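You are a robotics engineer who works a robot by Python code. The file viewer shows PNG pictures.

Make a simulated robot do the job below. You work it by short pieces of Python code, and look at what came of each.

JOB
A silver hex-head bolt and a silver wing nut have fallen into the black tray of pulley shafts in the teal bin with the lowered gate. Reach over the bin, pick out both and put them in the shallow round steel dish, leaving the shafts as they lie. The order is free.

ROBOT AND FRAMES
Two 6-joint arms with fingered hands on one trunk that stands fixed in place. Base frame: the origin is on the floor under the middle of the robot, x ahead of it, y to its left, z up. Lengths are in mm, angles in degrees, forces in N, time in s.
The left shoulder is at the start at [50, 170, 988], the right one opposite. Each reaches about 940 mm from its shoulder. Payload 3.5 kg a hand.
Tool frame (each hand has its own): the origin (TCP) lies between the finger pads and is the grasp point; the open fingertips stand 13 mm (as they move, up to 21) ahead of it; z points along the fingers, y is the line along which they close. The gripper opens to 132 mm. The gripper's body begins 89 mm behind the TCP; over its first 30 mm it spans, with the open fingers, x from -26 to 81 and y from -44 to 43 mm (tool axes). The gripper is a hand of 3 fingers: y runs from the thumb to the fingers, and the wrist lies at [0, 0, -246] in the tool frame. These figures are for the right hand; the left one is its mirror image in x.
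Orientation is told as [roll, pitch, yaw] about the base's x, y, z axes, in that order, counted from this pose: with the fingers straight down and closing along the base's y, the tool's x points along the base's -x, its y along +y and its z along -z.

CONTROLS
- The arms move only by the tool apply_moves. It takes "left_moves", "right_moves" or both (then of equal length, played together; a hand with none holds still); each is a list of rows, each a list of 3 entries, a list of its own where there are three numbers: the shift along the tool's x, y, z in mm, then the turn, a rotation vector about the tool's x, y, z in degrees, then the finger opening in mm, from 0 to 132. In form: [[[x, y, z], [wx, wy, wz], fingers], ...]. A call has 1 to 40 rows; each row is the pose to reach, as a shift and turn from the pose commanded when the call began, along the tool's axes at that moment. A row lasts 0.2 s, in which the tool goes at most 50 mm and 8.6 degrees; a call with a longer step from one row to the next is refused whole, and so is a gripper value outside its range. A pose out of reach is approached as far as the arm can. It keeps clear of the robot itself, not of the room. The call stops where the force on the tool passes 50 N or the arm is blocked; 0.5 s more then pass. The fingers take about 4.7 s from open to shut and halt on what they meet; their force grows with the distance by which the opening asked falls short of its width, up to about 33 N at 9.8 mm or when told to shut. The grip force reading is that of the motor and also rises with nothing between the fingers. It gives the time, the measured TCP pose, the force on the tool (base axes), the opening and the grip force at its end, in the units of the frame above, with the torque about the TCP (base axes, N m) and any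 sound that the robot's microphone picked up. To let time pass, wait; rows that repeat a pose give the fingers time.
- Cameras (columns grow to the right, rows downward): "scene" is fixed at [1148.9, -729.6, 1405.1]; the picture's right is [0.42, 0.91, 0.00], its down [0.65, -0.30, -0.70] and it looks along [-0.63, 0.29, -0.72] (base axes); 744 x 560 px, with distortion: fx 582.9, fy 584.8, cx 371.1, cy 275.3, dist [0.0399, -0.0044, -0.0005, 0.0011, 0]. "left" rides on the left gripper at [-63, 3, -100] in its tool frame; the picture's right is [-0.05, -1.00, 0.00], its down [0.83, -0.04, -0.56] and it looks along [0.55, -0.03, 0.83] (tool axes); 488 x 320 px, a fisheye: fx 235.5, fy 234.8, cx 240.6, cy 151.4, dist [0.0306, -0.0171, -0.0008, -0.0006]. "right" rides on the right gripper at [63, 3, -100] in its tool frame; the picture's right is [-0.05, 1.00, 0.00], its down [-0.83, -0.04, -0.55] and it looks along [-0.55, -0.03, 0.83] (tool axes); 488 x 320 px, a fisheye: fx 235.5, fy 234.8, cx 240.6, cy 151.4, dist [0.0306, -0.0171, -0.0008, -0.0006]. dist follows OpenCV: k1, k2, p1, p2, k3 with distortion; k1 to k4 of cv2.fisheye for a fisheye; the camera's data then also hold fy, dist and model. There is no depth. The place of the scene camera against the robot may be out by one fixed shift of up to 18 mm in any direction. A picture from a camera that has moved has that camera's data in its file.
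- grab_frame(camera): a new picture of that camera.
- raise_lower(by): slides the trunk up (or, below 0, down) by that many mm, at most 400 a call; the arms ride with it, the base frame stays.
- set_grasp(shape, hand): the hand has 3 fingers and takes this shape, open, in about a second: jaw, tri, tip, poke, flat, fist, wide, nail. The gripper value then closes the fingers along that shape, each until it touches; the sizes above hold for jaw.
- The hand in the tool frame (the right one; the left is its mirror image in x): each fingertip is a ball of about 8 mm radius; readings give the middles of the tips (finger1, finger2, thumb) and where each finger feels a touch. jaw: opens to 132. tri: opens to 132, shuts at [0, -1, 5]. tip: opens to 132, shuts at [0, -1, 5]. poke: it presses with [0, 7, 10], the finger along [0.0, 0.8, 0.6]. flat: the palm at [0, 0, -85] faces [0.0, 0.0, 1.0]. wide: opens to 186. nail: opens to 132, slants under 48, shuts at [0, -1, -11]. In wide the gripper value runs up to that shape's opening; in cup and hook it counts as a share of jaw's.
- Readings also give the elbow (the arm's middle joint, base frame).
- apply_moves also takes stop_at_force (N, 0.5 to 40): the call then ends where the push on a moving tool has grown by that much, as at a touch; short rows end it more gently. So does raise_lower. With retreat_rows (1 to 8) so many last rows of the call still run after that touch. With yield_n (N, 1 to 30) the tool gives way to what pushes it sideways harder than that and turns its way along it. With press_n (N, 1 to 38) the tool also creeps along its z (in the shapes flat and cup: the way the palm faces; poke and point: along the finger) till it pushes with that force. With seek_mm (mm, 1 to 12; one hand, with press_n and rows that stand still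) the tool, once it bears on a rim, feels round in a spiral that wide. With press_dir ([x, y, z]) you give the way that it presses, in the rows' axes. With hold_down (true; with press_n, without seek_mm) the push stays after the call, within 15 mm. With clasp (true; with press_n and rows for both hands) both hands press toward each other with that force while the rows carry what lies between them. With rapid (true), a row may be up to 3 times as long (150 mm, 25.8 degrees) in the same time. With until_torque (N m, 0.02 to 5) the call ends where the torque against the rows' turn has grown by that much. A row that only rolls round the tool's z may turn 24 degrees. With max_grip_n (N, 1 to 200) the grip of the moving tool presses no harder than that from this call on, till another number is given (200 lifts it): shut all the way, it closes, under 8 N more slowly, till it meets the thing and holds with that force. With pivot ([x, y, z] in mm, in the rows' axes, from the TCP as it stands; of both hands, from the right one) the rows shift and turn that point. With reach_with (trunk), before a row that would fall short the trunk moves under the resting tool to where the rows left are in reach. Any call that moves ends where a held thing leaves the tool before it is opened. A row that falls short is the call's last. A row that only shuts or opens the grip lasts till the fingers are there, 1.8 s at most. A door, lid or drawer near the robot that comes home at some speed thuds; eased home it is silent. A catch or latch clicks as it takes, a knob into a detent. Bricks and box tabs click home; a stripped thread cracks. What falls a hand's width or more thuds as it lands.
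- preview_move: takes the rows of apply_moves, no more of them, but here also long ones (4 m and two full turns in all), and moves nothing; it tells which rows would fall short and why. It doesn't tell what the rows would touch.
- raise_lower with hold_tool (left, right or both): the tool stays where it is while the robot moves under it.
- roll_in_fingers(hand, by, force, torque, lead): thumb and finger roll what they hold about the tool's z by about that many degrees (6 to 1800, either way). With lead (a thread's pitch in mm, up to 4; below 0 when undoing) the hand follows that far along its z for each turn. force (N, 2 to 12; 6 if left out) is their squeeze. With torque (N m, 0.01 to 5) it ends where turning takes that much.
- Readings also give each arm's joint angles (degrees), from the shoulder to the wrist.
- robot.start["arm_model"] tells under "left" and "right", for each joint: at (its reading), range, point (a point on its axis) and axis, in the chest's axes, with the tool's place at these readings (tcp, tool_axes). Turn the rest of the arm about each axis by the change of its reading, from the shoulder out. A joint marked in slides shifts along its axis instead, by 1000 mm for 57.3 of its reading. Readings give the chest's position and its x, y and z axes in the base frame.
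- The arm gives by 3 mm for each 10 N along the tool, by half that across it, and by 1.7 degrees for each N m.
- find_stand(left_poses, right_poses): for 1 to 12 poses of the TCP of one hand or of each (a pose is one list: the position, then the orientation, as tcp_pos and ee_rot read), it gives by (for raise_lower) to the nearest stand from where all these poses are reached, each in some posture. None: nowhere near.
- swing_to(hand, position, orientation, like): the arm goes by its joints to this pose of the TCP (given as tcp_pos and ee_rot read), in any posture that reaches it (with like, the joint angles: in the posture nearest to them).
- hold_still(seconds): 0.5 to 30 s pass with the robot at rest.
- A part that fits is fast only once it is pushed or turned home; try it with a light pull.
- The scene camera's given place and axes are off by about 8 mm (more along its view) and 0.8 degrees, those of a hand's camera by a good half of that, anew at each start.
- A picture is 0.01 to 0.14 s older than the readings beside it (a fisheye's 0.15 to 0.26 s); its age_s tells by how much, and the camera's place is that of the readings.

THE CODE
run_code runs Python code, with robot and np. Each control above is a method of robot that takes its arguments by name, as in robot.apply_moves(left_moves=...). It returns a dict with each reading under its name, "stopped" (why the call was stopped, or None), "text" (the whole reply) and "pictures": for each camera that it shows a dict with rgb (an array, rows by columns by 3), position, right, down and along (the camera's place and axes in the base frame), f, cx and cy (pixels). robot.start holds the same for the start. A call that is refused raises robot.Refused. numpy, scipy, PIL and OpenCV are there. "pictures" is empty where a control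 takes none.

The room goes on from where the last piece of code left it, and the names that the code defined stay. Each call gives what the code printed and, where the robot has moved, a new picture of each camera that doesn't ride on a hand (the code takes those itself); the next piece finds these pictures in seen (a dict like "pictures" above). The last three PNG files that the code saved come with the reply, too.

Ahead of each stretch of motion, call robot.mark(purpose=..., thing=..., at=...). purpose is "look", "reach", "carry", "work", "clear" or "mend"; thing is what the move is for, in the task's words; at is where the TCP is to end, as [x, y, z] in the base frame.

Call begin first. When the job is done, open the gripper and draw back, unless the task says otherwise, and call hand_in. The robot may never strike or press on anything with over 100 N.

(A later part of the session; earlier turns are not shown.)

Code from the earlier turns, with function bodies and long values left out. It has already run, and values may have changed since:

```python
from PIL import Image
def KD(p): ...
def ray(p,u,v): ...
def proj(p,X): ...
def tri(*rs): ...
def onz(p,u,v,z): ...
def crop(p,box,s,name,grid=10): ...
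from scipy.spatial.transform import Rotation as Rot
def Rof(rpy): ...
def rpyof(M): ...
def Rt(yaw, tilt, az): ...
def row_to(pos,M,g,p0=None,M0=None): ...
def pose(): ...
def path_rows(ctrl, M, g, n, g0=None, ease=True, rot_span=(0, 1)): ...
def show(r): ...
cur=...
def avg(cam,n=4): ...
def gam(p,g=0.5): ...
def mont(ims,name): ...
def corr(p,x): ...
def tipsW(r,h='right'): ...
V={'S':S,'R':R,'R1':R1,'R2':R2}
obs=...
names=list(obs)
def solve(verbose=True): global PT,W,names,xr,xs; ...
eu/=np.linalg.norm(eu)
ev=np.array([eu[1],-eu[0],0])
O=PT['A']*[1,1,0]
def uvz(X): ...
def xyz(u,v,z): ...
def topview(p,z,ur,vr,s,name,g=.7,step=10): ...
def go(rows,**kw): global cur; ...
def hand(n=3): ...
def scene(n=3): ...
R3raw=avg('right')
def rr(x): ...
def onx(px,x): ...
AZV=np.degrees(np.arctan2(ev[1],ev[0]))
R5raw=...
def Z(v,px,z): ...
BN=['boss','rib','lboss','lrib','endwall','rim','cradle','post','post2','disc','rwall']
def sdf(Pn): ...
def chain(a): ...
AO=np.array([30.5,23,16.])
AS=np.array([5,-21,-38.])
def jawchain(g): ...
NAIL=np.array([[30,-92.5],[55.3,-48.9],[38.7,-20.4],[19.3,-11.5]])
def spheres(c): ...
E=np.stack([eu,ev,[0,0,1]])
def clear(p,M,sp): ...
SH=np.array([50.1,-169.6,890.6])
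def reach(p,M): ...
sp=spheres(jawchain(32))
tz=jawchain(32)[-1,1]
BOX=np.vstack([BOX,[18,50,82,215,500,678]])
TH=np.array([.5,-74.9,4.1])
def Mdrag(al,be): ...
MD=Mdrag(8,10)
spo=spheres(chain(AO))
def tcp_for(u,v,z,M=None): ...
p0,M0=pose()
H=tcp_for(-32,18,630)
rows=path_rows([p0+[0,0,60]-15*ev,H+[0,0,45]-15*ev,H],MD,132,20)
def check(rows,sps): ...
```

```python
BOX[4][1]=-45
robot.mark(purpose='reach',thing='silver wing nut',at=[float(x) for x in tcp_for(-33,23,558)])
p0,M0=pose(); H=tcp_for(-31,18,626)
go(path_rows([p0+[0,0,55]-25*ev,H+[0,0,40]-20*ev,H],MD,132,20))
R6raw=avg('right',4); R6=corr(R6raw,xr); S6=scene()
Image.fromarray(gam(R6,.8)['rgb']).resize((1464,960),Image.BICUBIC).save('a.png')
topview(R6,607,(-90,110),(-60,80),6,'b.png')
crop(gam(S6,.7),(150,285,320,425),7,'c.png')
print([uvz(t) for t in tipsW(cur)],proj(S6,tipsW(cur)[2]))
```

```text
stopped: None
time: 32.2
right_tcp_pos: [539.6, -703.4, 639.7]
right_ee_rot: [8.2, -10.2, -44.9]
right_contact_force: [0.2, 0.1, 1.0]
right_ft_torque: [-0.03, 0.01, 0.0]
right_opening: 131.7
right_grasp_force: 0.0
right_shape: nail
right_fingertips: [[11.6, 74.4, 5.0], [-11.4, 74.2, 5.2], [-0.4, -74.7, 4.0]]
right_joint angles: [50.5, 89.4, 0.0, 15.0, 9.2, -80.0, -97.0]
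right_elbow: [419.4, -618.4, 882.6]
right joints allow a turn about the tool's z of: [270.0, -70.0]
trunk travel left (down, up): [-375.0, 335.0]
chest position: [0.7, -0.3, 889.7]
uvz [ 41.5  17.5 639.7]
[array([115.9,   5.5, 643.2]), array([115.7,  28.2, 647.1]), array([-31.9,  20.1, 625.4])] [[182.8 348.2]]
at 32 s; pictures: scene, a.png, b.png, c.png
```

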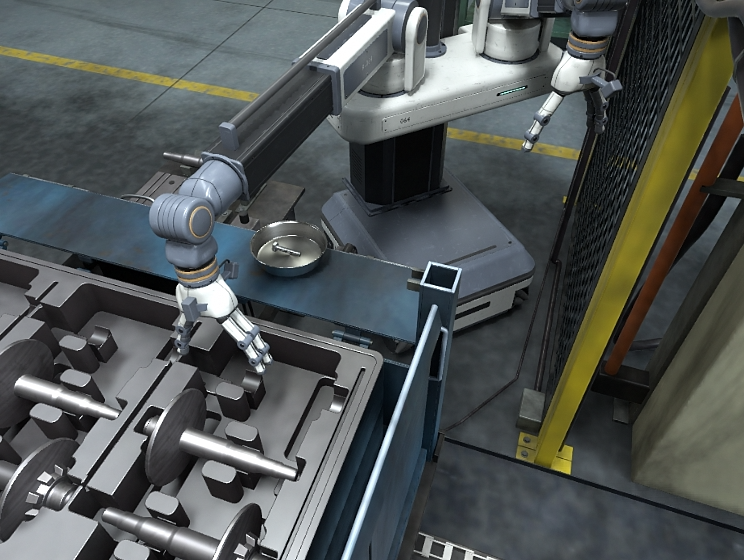

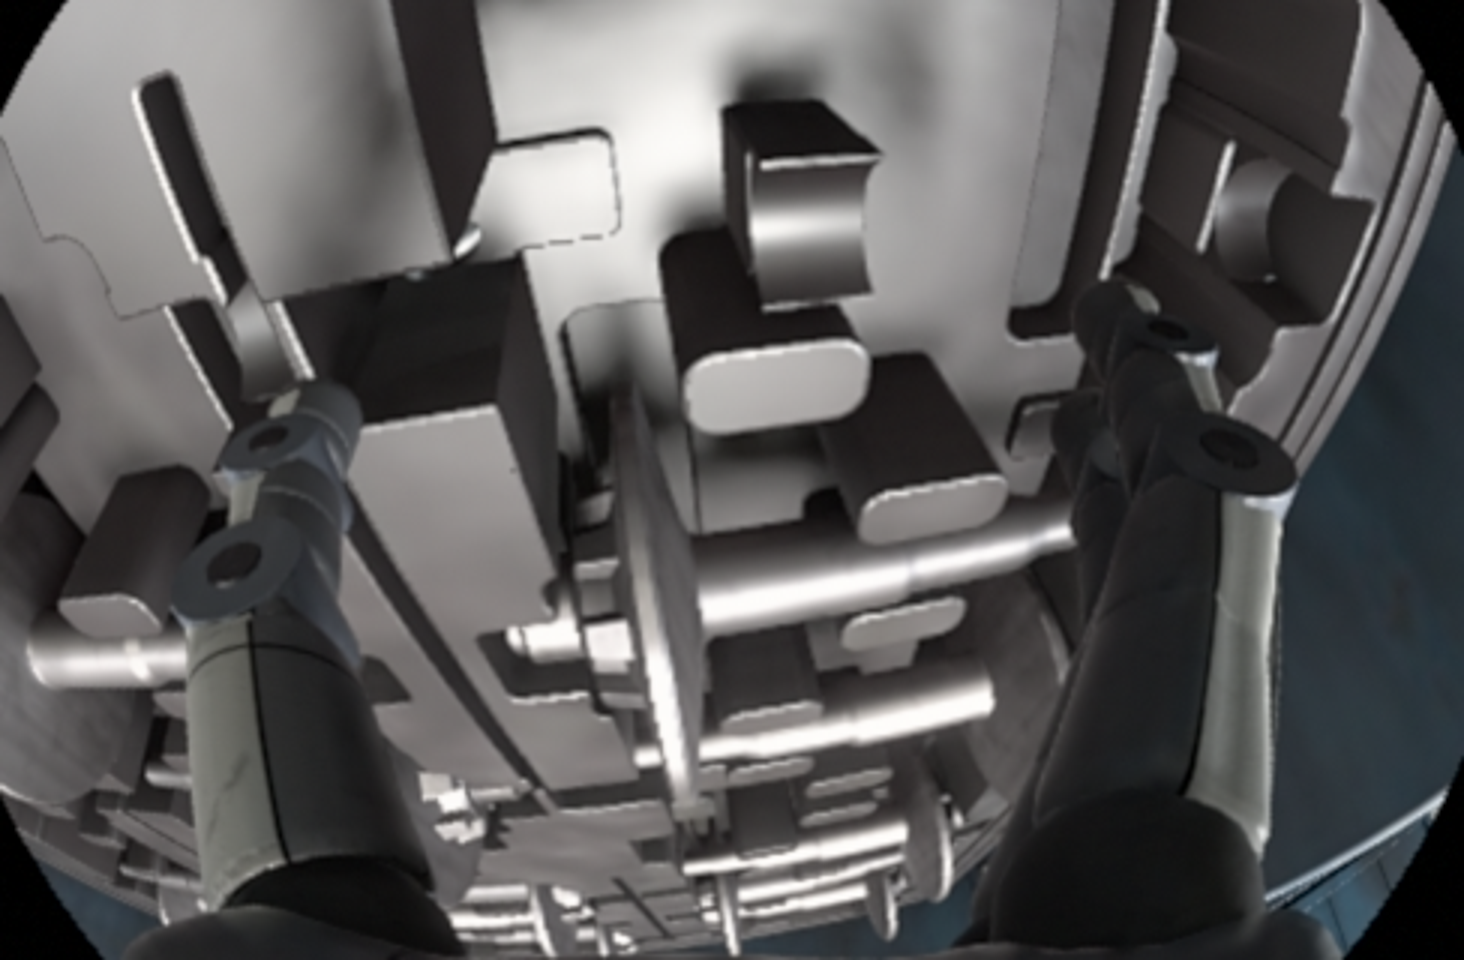

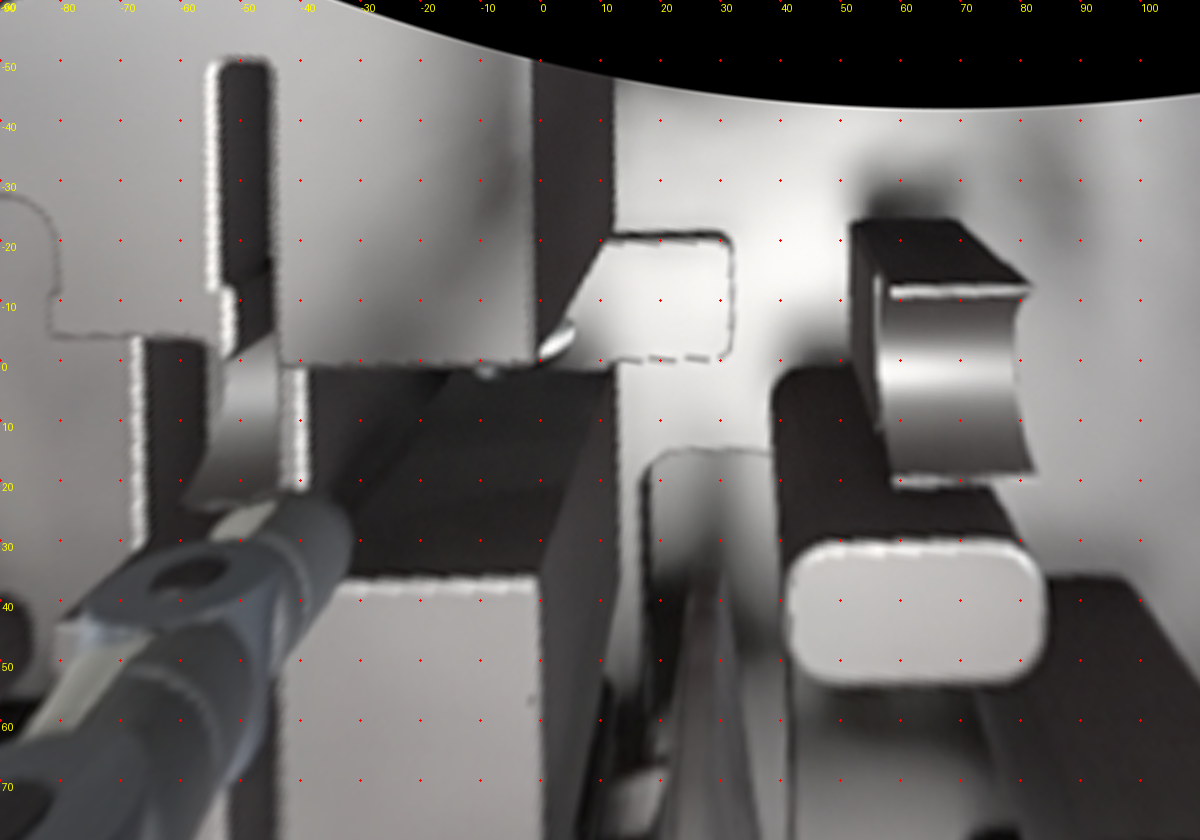

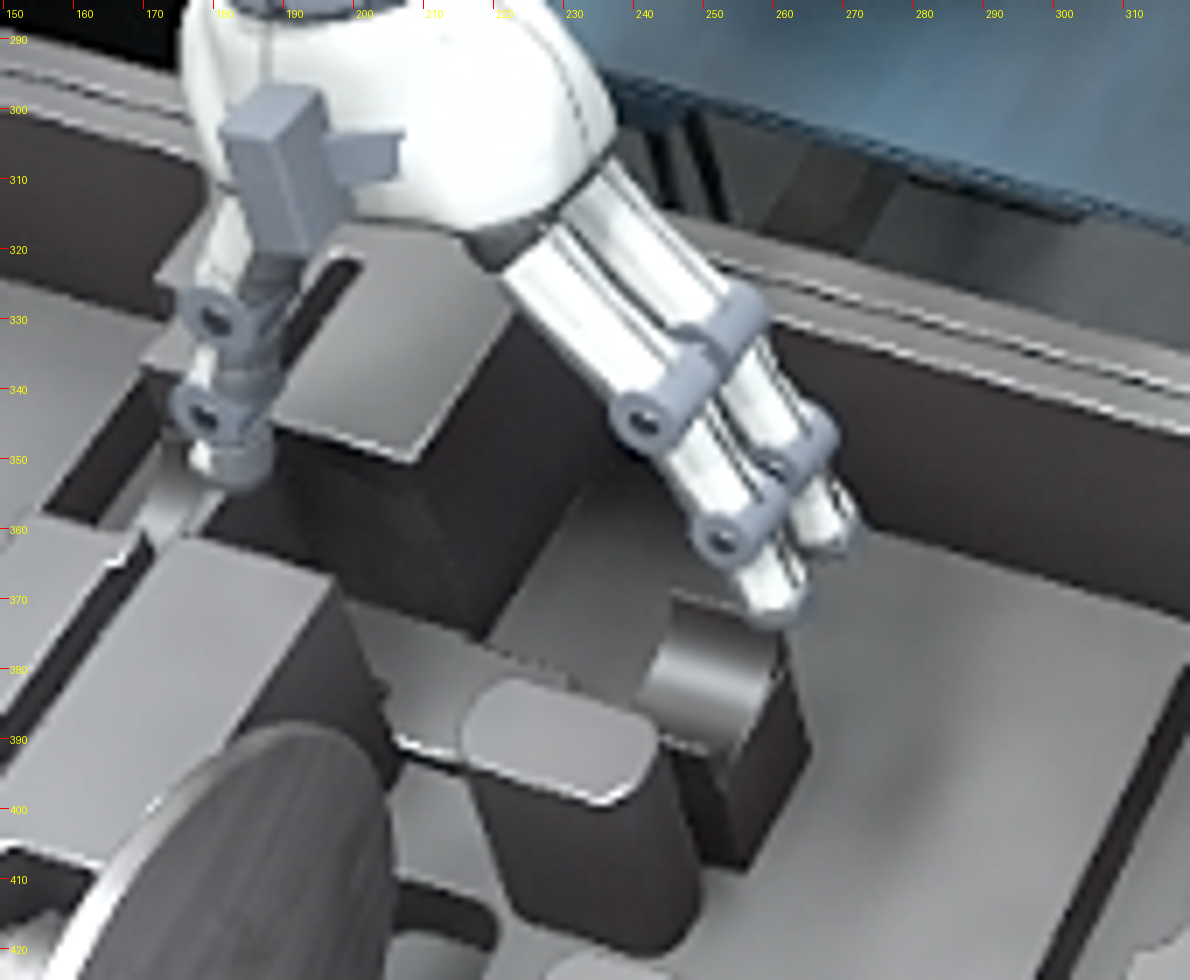

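```python
cur=robot.set_grasp(shape='tip',hand='right')
def drows(ds,g):
    p0,M0=pose(); return [[[float(x) for x in M0.T@(E.T@np.array(d,float))],[0,0,0],float(g)] for d in ds]
ds=[(-1.8*min(1,z/60),4.0*min(1,z/62),-z) for z in [5,10,15,20,25,30,35,40,45,50,55,59,62,64,66,68,70,72,74,76]]
go(drows(ds,132),stop_at_force=2.5)
print([uvz(t) for t in tipsW(cur)])
R7=hand()
Image.fromarray(gam(R7,.7)['rgb']).resize((1464,960),Image.BICUBIC).save('a.png')
```

```text
stopped: stopped in row 18 (right hand): the force on the tool changed by as much as was asked; the commanded pose now lies on the row's line, as far along as the tool got
time: 37.3
right_tcp_pos: [541.6, -707.6, 573.5]
right_ee_rot: [7.9, -10.3, -45.1]
right_contact_force: [0.2, -1.1, 1.0]
right_ft_torque: [-0.03, 0.02, 0.0]
right_opening: 131.7
right_grasp_force: 0.1
right_shape: tip
right_fingertips: [[11.6, 74.4, 5.0], [-11.4, 74.2, 5.2], [-0.4, -74.7, 4.0]]
right_touch: [-, -, [0.3, -75.8, 10.9]]
right_joint angles: [50.5, 83.8, 0.0, 15.5, 9.1, -74.5, -98.0]
right_elbow: [424.4, -621.6, 825.5]
right joints allow a turn about the tool's z of: [270.0, -70.0]
trunk travel left (down, up): [-375.0, 335.0]
chest position: [0.7, -0.3, 889.7]
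stopped in row 18 (right hand): the force on the tool changed by as much as was asked; the commanded pose now lies on the row's line, as far along as the tool got
uvz [ 39.9  21.9 573.5]
[array([114.4,  10.2, 576.6]), array([114.1,  32.8, 580.5]), array([-33.5,  24.2, 559.6])]
at 37 s; pictures: scene, a.png
```

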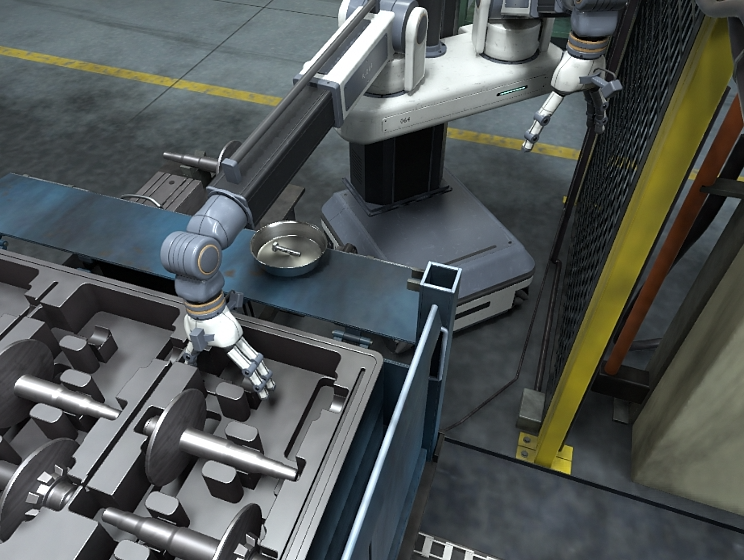

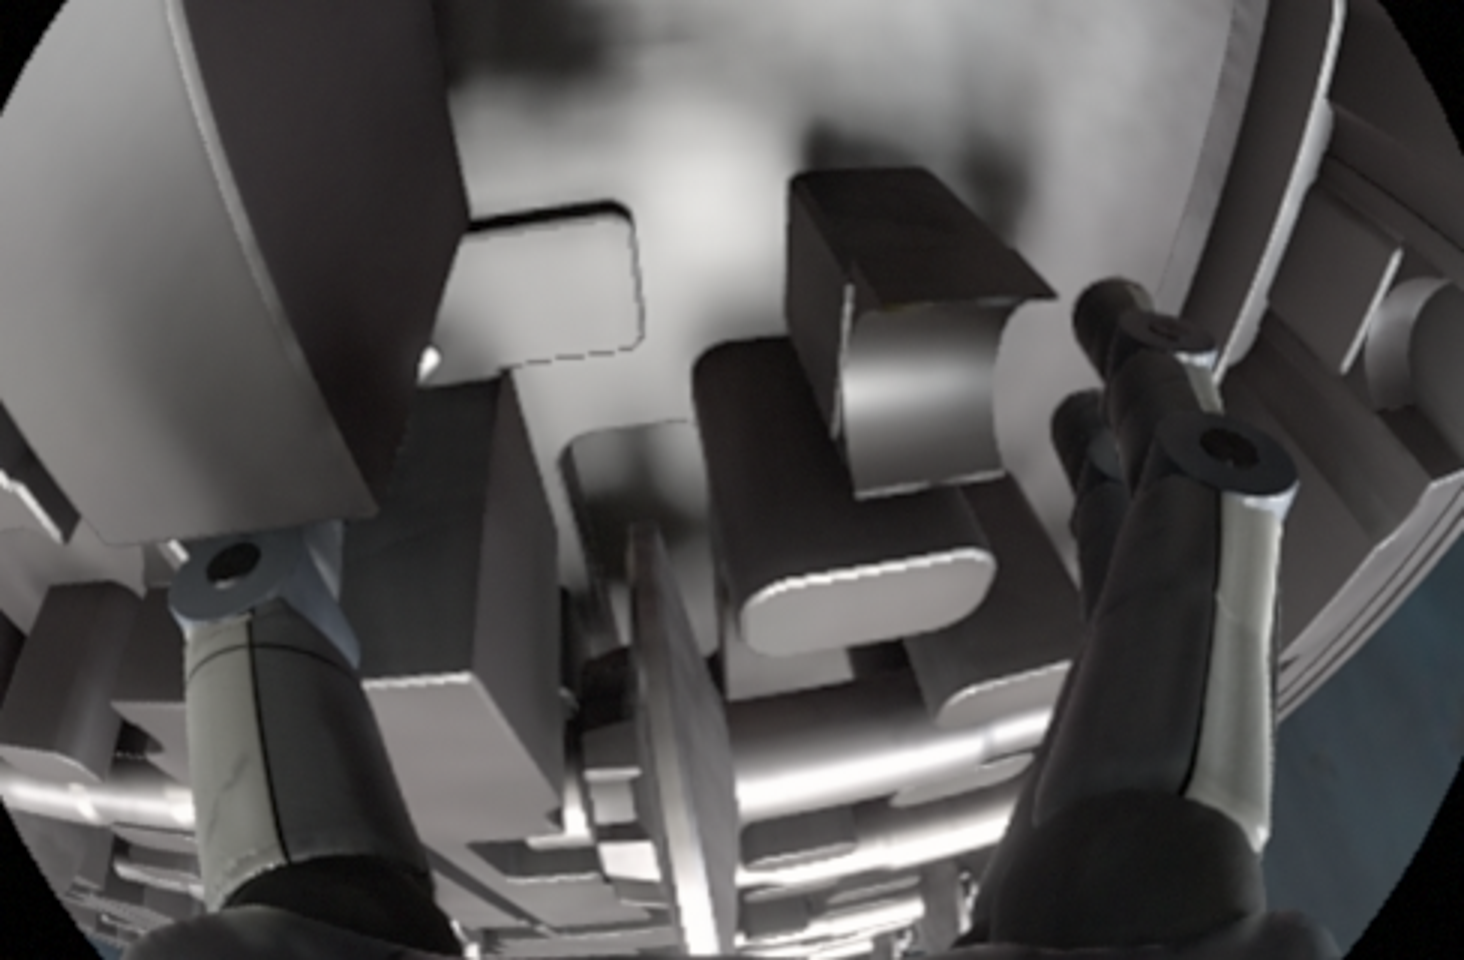

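```python
p0,M0=pose(); dn=[float(x) for x in M0.T@np.array([0,0,-1.])]
robot.mark(purpose='work',thing='silver wing nut',at=[float(x) for x in tcp_for(32,-12,556)])
ds=[(0,0,0)]+[(u,-3.5*min(1,u/15),0) for u in (1.5,4,7,11,15,19,23,27,31,34)]
go(drows(ds,132),press_n=3,press_dir=dn)
print([uvz(t) for t in tipsW(cur)])
R8=hand(); S8=scene()
Image.fromarray(gam(R8,.7)['rgb']).resize((1464,960),Image.BICUBIC).save('a.png')
crop(gam(S8,.7),(170,330,290,420),9,'c.png')
```

```text
stopped: None
time: 40.0
right_tcp_pos: [562.7, -681.0, 571.5]
right_ee_rot: [7.5, -10.3, -45.0]
right_contact_force: [-0.6, -0.3, 2.9]
right_ft_torque: [-0.15, 0.13, -0.04]
right_opening: 130.5
right_grasp_force: 0.1
right_shape: tip
right_fingertips: [[11.6, 74.4, 5.0], [-11.4, 74.2, 5.2], [-0.3, -74.1, 4.0]]
right_touch: [-, -, [-2.3, -77.1, 11.9]]
right_joint angles: [47.6, 83.6, 0.0, 15.1, 8.4, -73.8, -94.9]
right_elbow: [440.5, -596.8, 823.8]
right joints allow a turn about the tool's z of: [260.0, -70.0]
trunk travel left (down, up): [-375.0, 335.0]
chest position: [0.6, -0.1, 889.7]
uvz [ 73.7  18.2 571.5]
[array([148.2,   6.5, 574.1]), array([147.9,  29.1, 578. ]), array([  0.7,  20.5, 558.1])]
at 40 s; pictures: scene, a.png, c.png
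```

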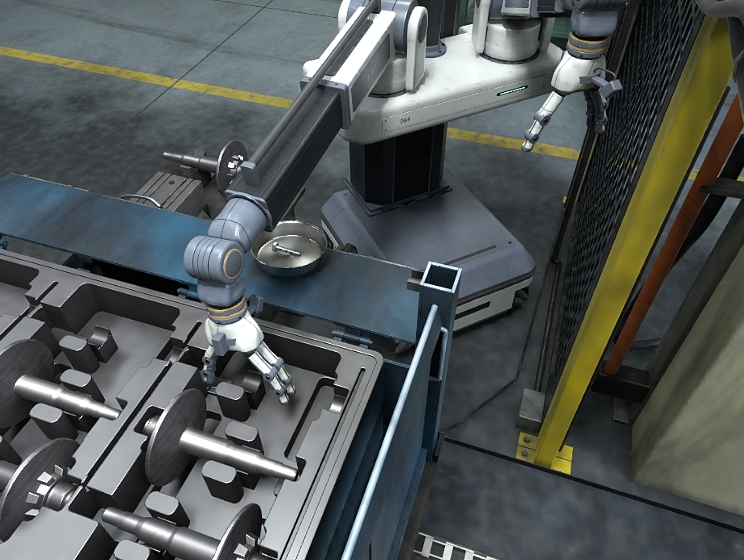

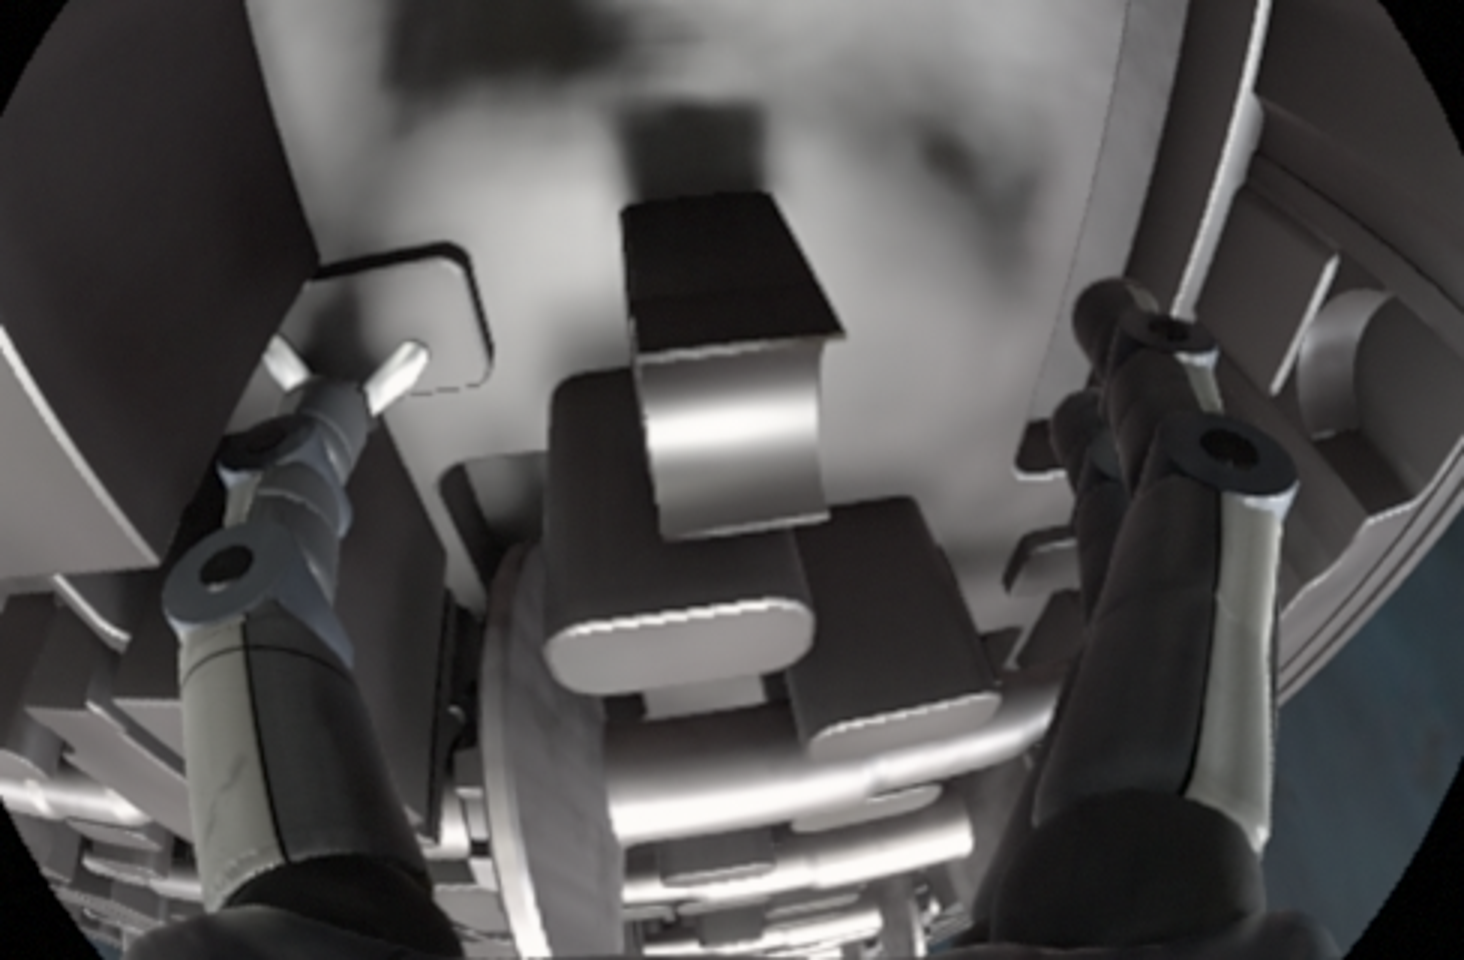

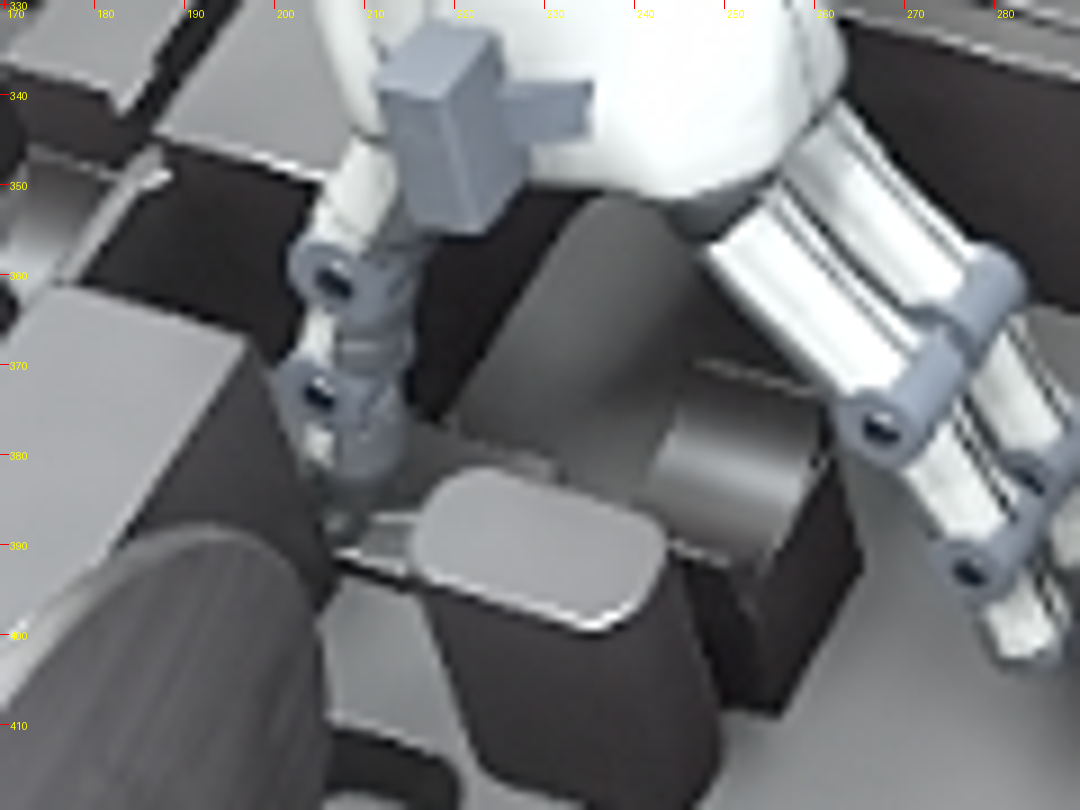

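```python
mont([topview(R8,538,(-30,50),(-20,60),9,None),topview(W['R5'],538,(-64,16),(-16,64),9,None)],'a.png')
crop(gam(R8,.6),(70,70,170,170),10,'b.png')
print(uvz(R8['position']))
for px in [(141,115.5),(91,113)]: print([uvz(onz(R8,*px,z)) for z in (535,538,541,544)])
print('pad corner',uvz(onz(R8,102,93.5,533)),'C',uvz(onz(R8,145,281,607)),'A',uvz(onz(R8,53.5,188,607)))
print(uvz(onz(S8,207,387.3,541)))
```

```text
[ 66.3 -57.7 662. ]
[array([ 17.4,  22.3, 535. ]), array([ 18.5,  20.4, 538. ]), array([ 19.7,  18.5, 541. ]), array([ 20.8,  16.6, 544. ])]
[array([-16.7,  13.5, 535. ]), array([-14.7,  11.8, 538. ]), array([-12.7,  10.1, 541. ]), array([-10.8,   8.5, 544. ])]
pad corner [ -4.2   2.3 533. ] C [ -9.8 127.2 607. ] A [ -4.9   3.  607. ]
[  0.1  31.5 541. ]
at 40 s; pictures: a.png, b.png
```

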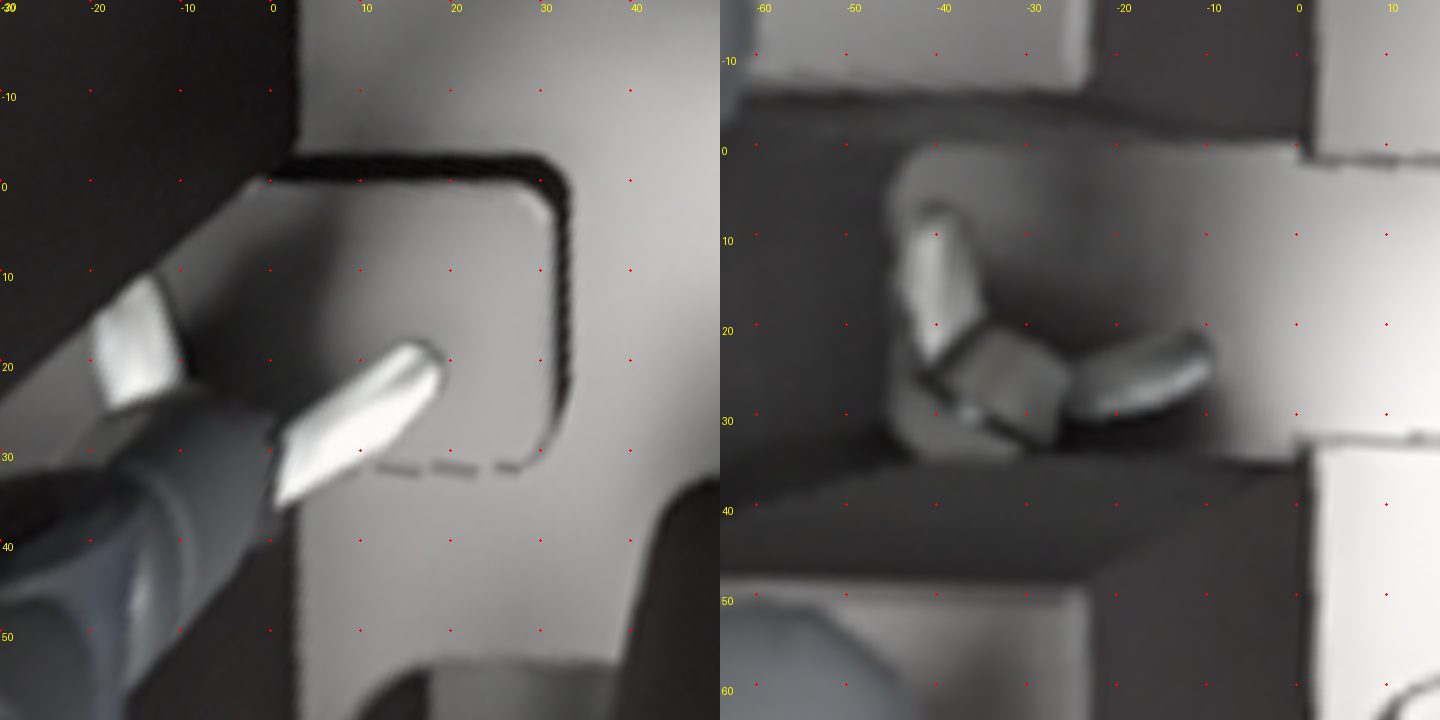

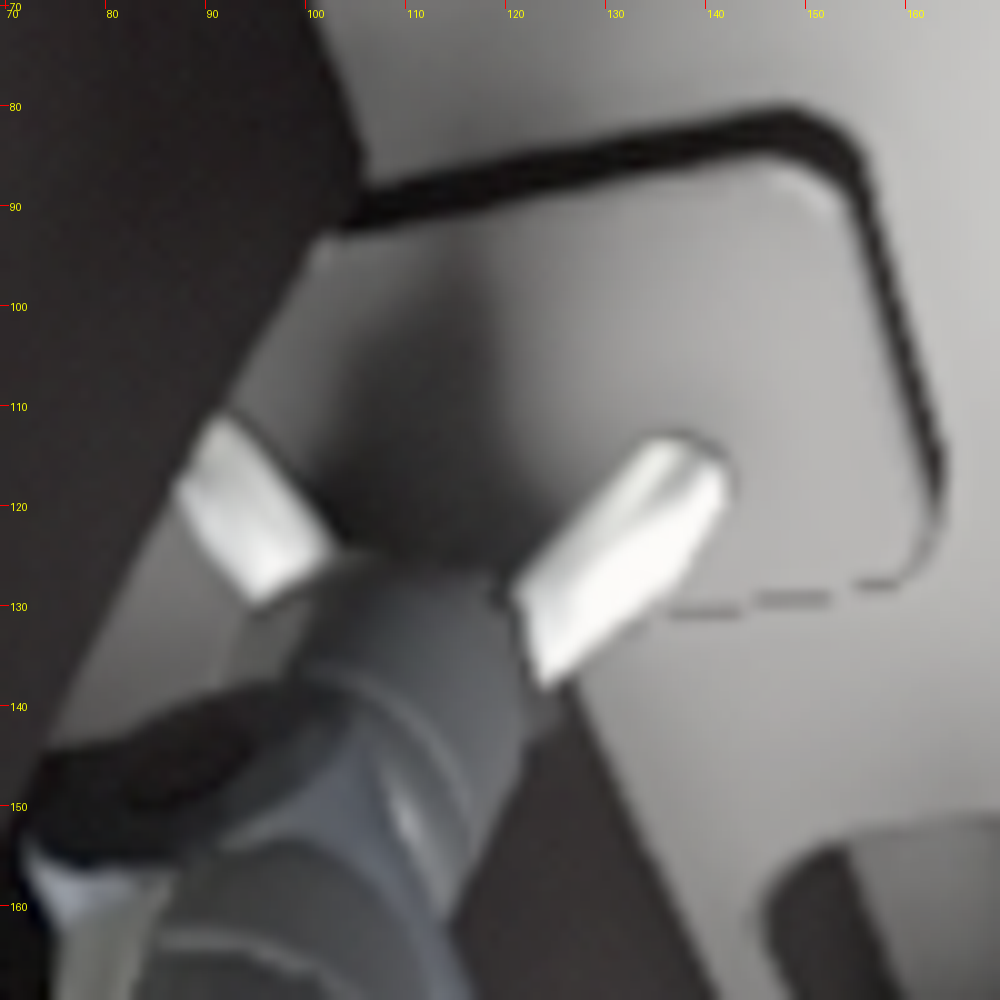

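```python
BOX=np.vstack([BOX,[-45,33,1,34,500,537.5]]); BN.append('pad')
ch=jawchain(24); sp=spheres(ch); tz=ch[-1,1]
for yaw in range(-135,-230,-10):
    best=[]
    for u in range(16,80,2):
        for v in range(-40,0,2):
            for t in range(0,15):
                M=Rt(yaw,t,AZV); p=xyz(u,v,542)-tz*M[:,2]
                if reach(p,M)<695: break
            c=clear(p,M,sp); best.append((c[0],u,v,t,c[1]))
    best.sort(reverse=True); print(yaw,best[:3])
```

```text
-135 [(-2.4, 28, -4, 4, 'pad'), (-2.4, 26, -4, 4, 'pad'), (-2.4, 24, -2, 4, 'pad')]
-145 [(-1.7, 46, -22, 0, 'rim'), (-1.7, 44, -22, 0, 'rim'), (-1.7, 42, -22, 0, 'rim')]
-155 [(0.0, 48, -22, 0, 'rim'), (0.0, 46, -22, 0, 'rim'), (0.0, 44, -22, 0, 'rim')]
-165 [(2.9, 50, -22, 0, 'rim'), (2.9, 48, -22, 0, 'rim'), (2.9, 46, -22, 0, 'rim')]
-175 [(5.8, 52, -22, 0, 'cradle'), (5.7, 52, -20, 0, 'pad'), (5.4, 50, -20, 0, 'pad')]
-185 [(6.2, 54, -26, 0, 'pad'), (5.8, 56, -18, 0, 'cradle'), (5.8, 56, -20, 0, 'cradle')]
-195 [(8.4, 58, -30, 0, 'cradle'), (7.7, 58, -28, 0, 'pad'), (7.1, 60, -32, 0, 'rim')]
-205 [(11.0, 62, -34, 0, 'cradle'), (9.8, 62, -32, 0, 'cradle'), (9.7, 60, -32, 0, 'boss')]
-215 [(14.1, 64, -36, 0, 'boss'), (13.7, 68, -38, 0, 'rim'), (13.7, 66, -38, 0, 'rim')]
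-225 [(14.7, 66, -32, 0, 'rim'), (14.7, 64, -32, 0, 'rim'), (14.0, 64, -30, 0, 'pad')]
at 40 s; pictures: none, as the robot has not moved
```

```python
robot.mark(purpose='work',thing='silver wing nut',at=[float(x) for x in tcp_for(55,-24,554)])
go(drows([(0,0,3.5),(-1.8,4,4),(-2,4.5,1.5)],132))
print([uvz(t) for t in tipsW(cur)])
ds=[(0,0,0),(0,0,0),(1.5,-.2,0),(4,-.6,0),(8,-1.3,0),(12,-2.2,0),(16,-3.4,0),(20,-5,0),(23.5,-7.3,0),(26.5,-10,0),(28.5,-13,0),(29.5,-15,0)]
go(drows(ds,132),press_n=2.5,press_dir=dn)
print([uvz(t) for t in tipsW(cur)])
R9=hand(); S9=scene()
Image.fromarray(gam(R9,.7)['rgb']).resize((1464,960),Image.BICUBIC).save('a.png')
mont([topview(R9,542,(-10,70),(-30,50),9,None),topview(S9,540,(-10,70),(-30,50),9,None)],'b.png')
```

```text
stopped: None
time: 41.1
right_tcp_pos: [565.0, -685.2, 572.8]
right_ee_rot: [7.9, -10.2, -45.1]
right_contact_force: [-0.4, 0.7, 0.8]
right_ft_torque: [-0.02, 0.07, -0.06]
right_opening: 131.8
right_grasp_force: 0.1
right_shape: tip
right_fingertips: [[11.6, 74.4, 5.0], [-11.4, 74.2, 5.2], [-0.3, -75.0, 3.5]]
right_touch: [-, -, [-3.7, -75.6, 8.7]]
right_joint angles: [47.9, 83.8, 0.0, 15.4, 8.7, -74.1, -95.2]
right_elbow: [442.5, -604.2, 827.2]
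right joints allow a turn about the tool's z of: [260.0, -70.0]
trunk travel left (down, up): [-375.0, 335.0]
chest position: [0.7, -0.2, 889.7]
uvz [ 72.3  22.8 572.8]
[array([146.8,  11.1, 575.9]), array([146.4,  33.8, 579.8]), array([ -1.5,  24.9, 559.3])]
stopped: None
time: 44.0
right_tcp_pos: [574.5, -654.2, 570.5]
right_ee_rot: [7.9, -10.3, -45.0]
right_contact_force: [0.8, 0.4, 0.4]
right_ft_torque: [0.0, 0.02, 0.02]
right_opening: 130.7
right_grasp_force: 0.1
right_shape: tip
right_fingertips: [[11.6, 74.4, 5.0], [-11.4, 74.2, 5.2], [-0.7, -73.8, 4.3]]
right_joint angles: [45.4, 83.4, 0.0, 14.5, 8.4, -73.3, -92.8]
right_elbow: [449.2, -575.5, 823.3]
right joints allow a turn about the tool's z of: [260.0, -80.0]
trunk travel left (down, up): [-375.0, 335.0]
chest position: [0.7, -0.2, 889.7]
uvz [101.1   7.8 570.5]
[array([175.5,  -4. , 573.6]), array([175.2,  18.6, 577.5]), array([ 28.5,  10.6, 556.5])]
at 44 s; pictures: scene, a.png, b.png
```

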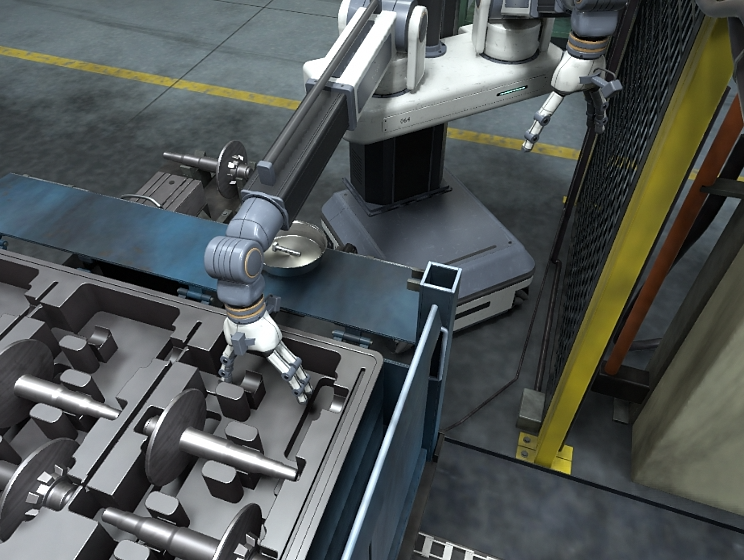

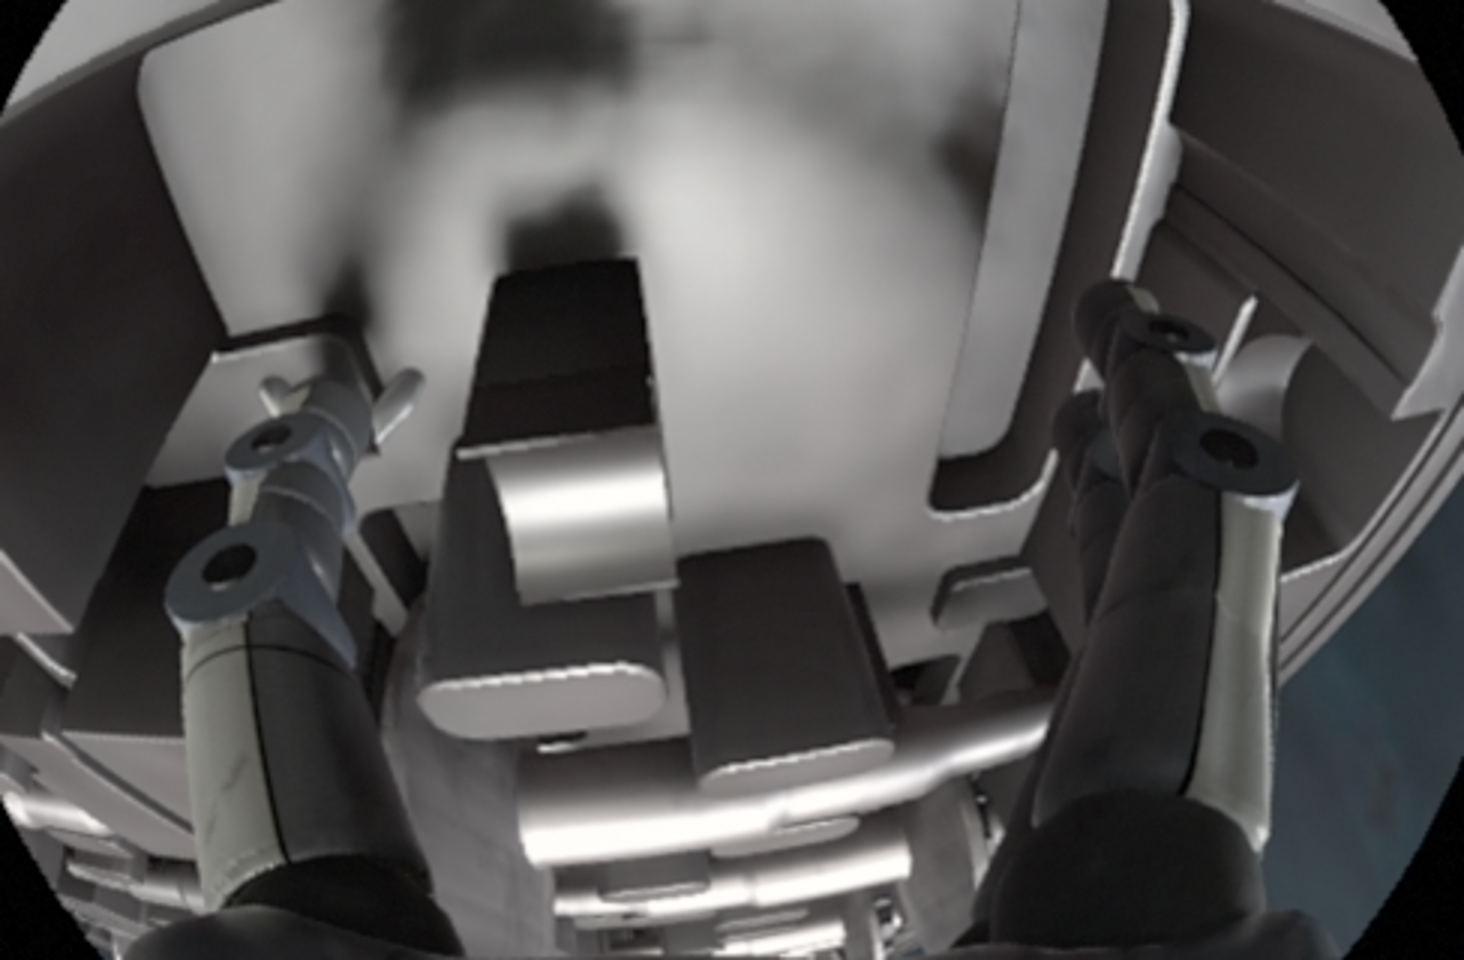

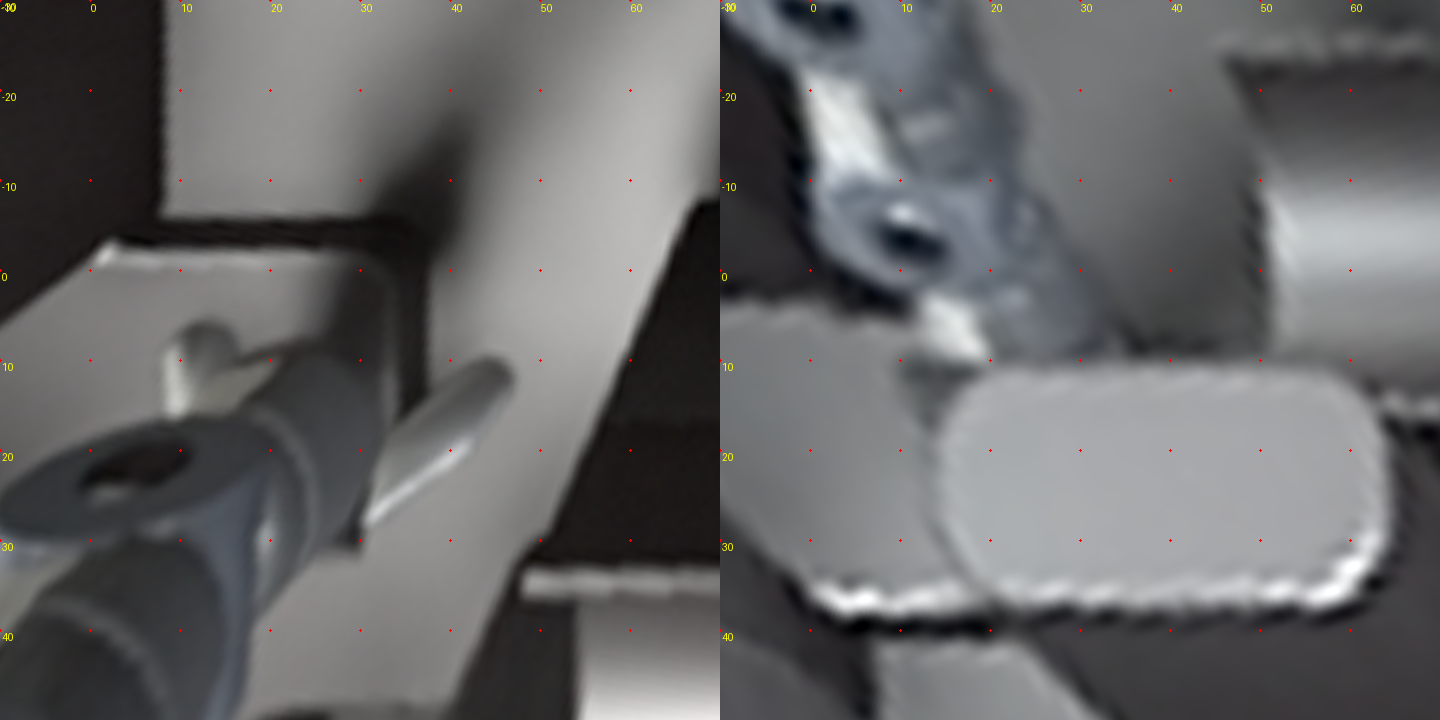

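```python
print('right wall',uvz(onz(W['S'],340.5,355,607)),uvz(onz(W['S'],336,378,607)))
def thumb(): 
    p0,M0=pose(); return uvz(p0+M0@TH)
def trows(pts,Mend=None,g=132):
    p0,M0=pose(); Mend=M0 if Mend is None else Mend
    rv=Rot.from_matrix(M0.T@Mend).as_rotvec(degrees=True); rows=[]
    for i,q in enumerate(pts):
        s=(i+1)/len(pts); M=M0@Rot.from_rotvec(rv*s,degrees=True).as_matrix()
        rows.append([[float(x) for x in M0.T@(tcp_for(*q,M)-p0)],[float(x) for x in rv*s],float(g)])
    return rows
MD2=Mdrag(11,14.5)
rows=trows([(28,11,561),(27,15,565.5),(25.5,23,567),(24.5,32,566),(24,38,563),(24,40,560)],MD2)
check(rows,[spo])
go(rows); print(thumb())
R10=hand()
Image.fromarray(gam(R10,.7)['rgb']).resize((1464,960),Image.BICUBIC).save('a.png')
mont([topview(R10,544,(-10,70),(-30,50),9,None),topview(R10,537.5,(-10,70),(-30,50),9,None)],'b.png')
```

```text
right wall [216.  -63.4 607. ] [225.8 -18.4 607. ]
0 [101.5   9.  575.8] [(15.4, 'pad')] 673
1 [100.4  12.6 581. ] [(18.5, 'post')] 673
2 [ 98.7  20.2 583.1] [(13.6, 'post')] 678
3 [ 97.6  28.8 582.7] [(8.5, 'post')] 684
4 [ 96.9  34.3 580.3] [(6.5, 'post')] 687
5 [ 96.7  35.9 577.9] [(6.0, 'post')] 686
stopped: None
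time: 45.6
right_tcp_pos: [589.4, -677.5, 577.9]
right_ee_rot: [11.0, -14.6, -44.7]
right_contact_force: [1.6, 0.1, -0.2]
right_ft_torque: [-0.01, -0.02, 0.0]
right_opening: 131.7
right_grasp_force: 0.0
right_shape: tip
right_fingertips: [[11.6, 74.4, 5.0], [-11.4, 74.2, 5.2], [-0.4, -74.7, 4.0]]
right_joint angles: [46.9, 83.7, 0.0, 15.1, 12.3, -69.9, -96.4]
right_elbow: [446.8, -593.6, 825.0]
right joints allow a turn about the tool's z of: [270.0, -70.0]
trunk travel left (down, up): [-375.0, 335.0]
chest position: [0.7, -0.3, 889.7]
uvz [ 94.9  34.8 577.9]
[ 22.2  38.8 560. ]
at 46 s; pictures: scene, a.png, b.png
```

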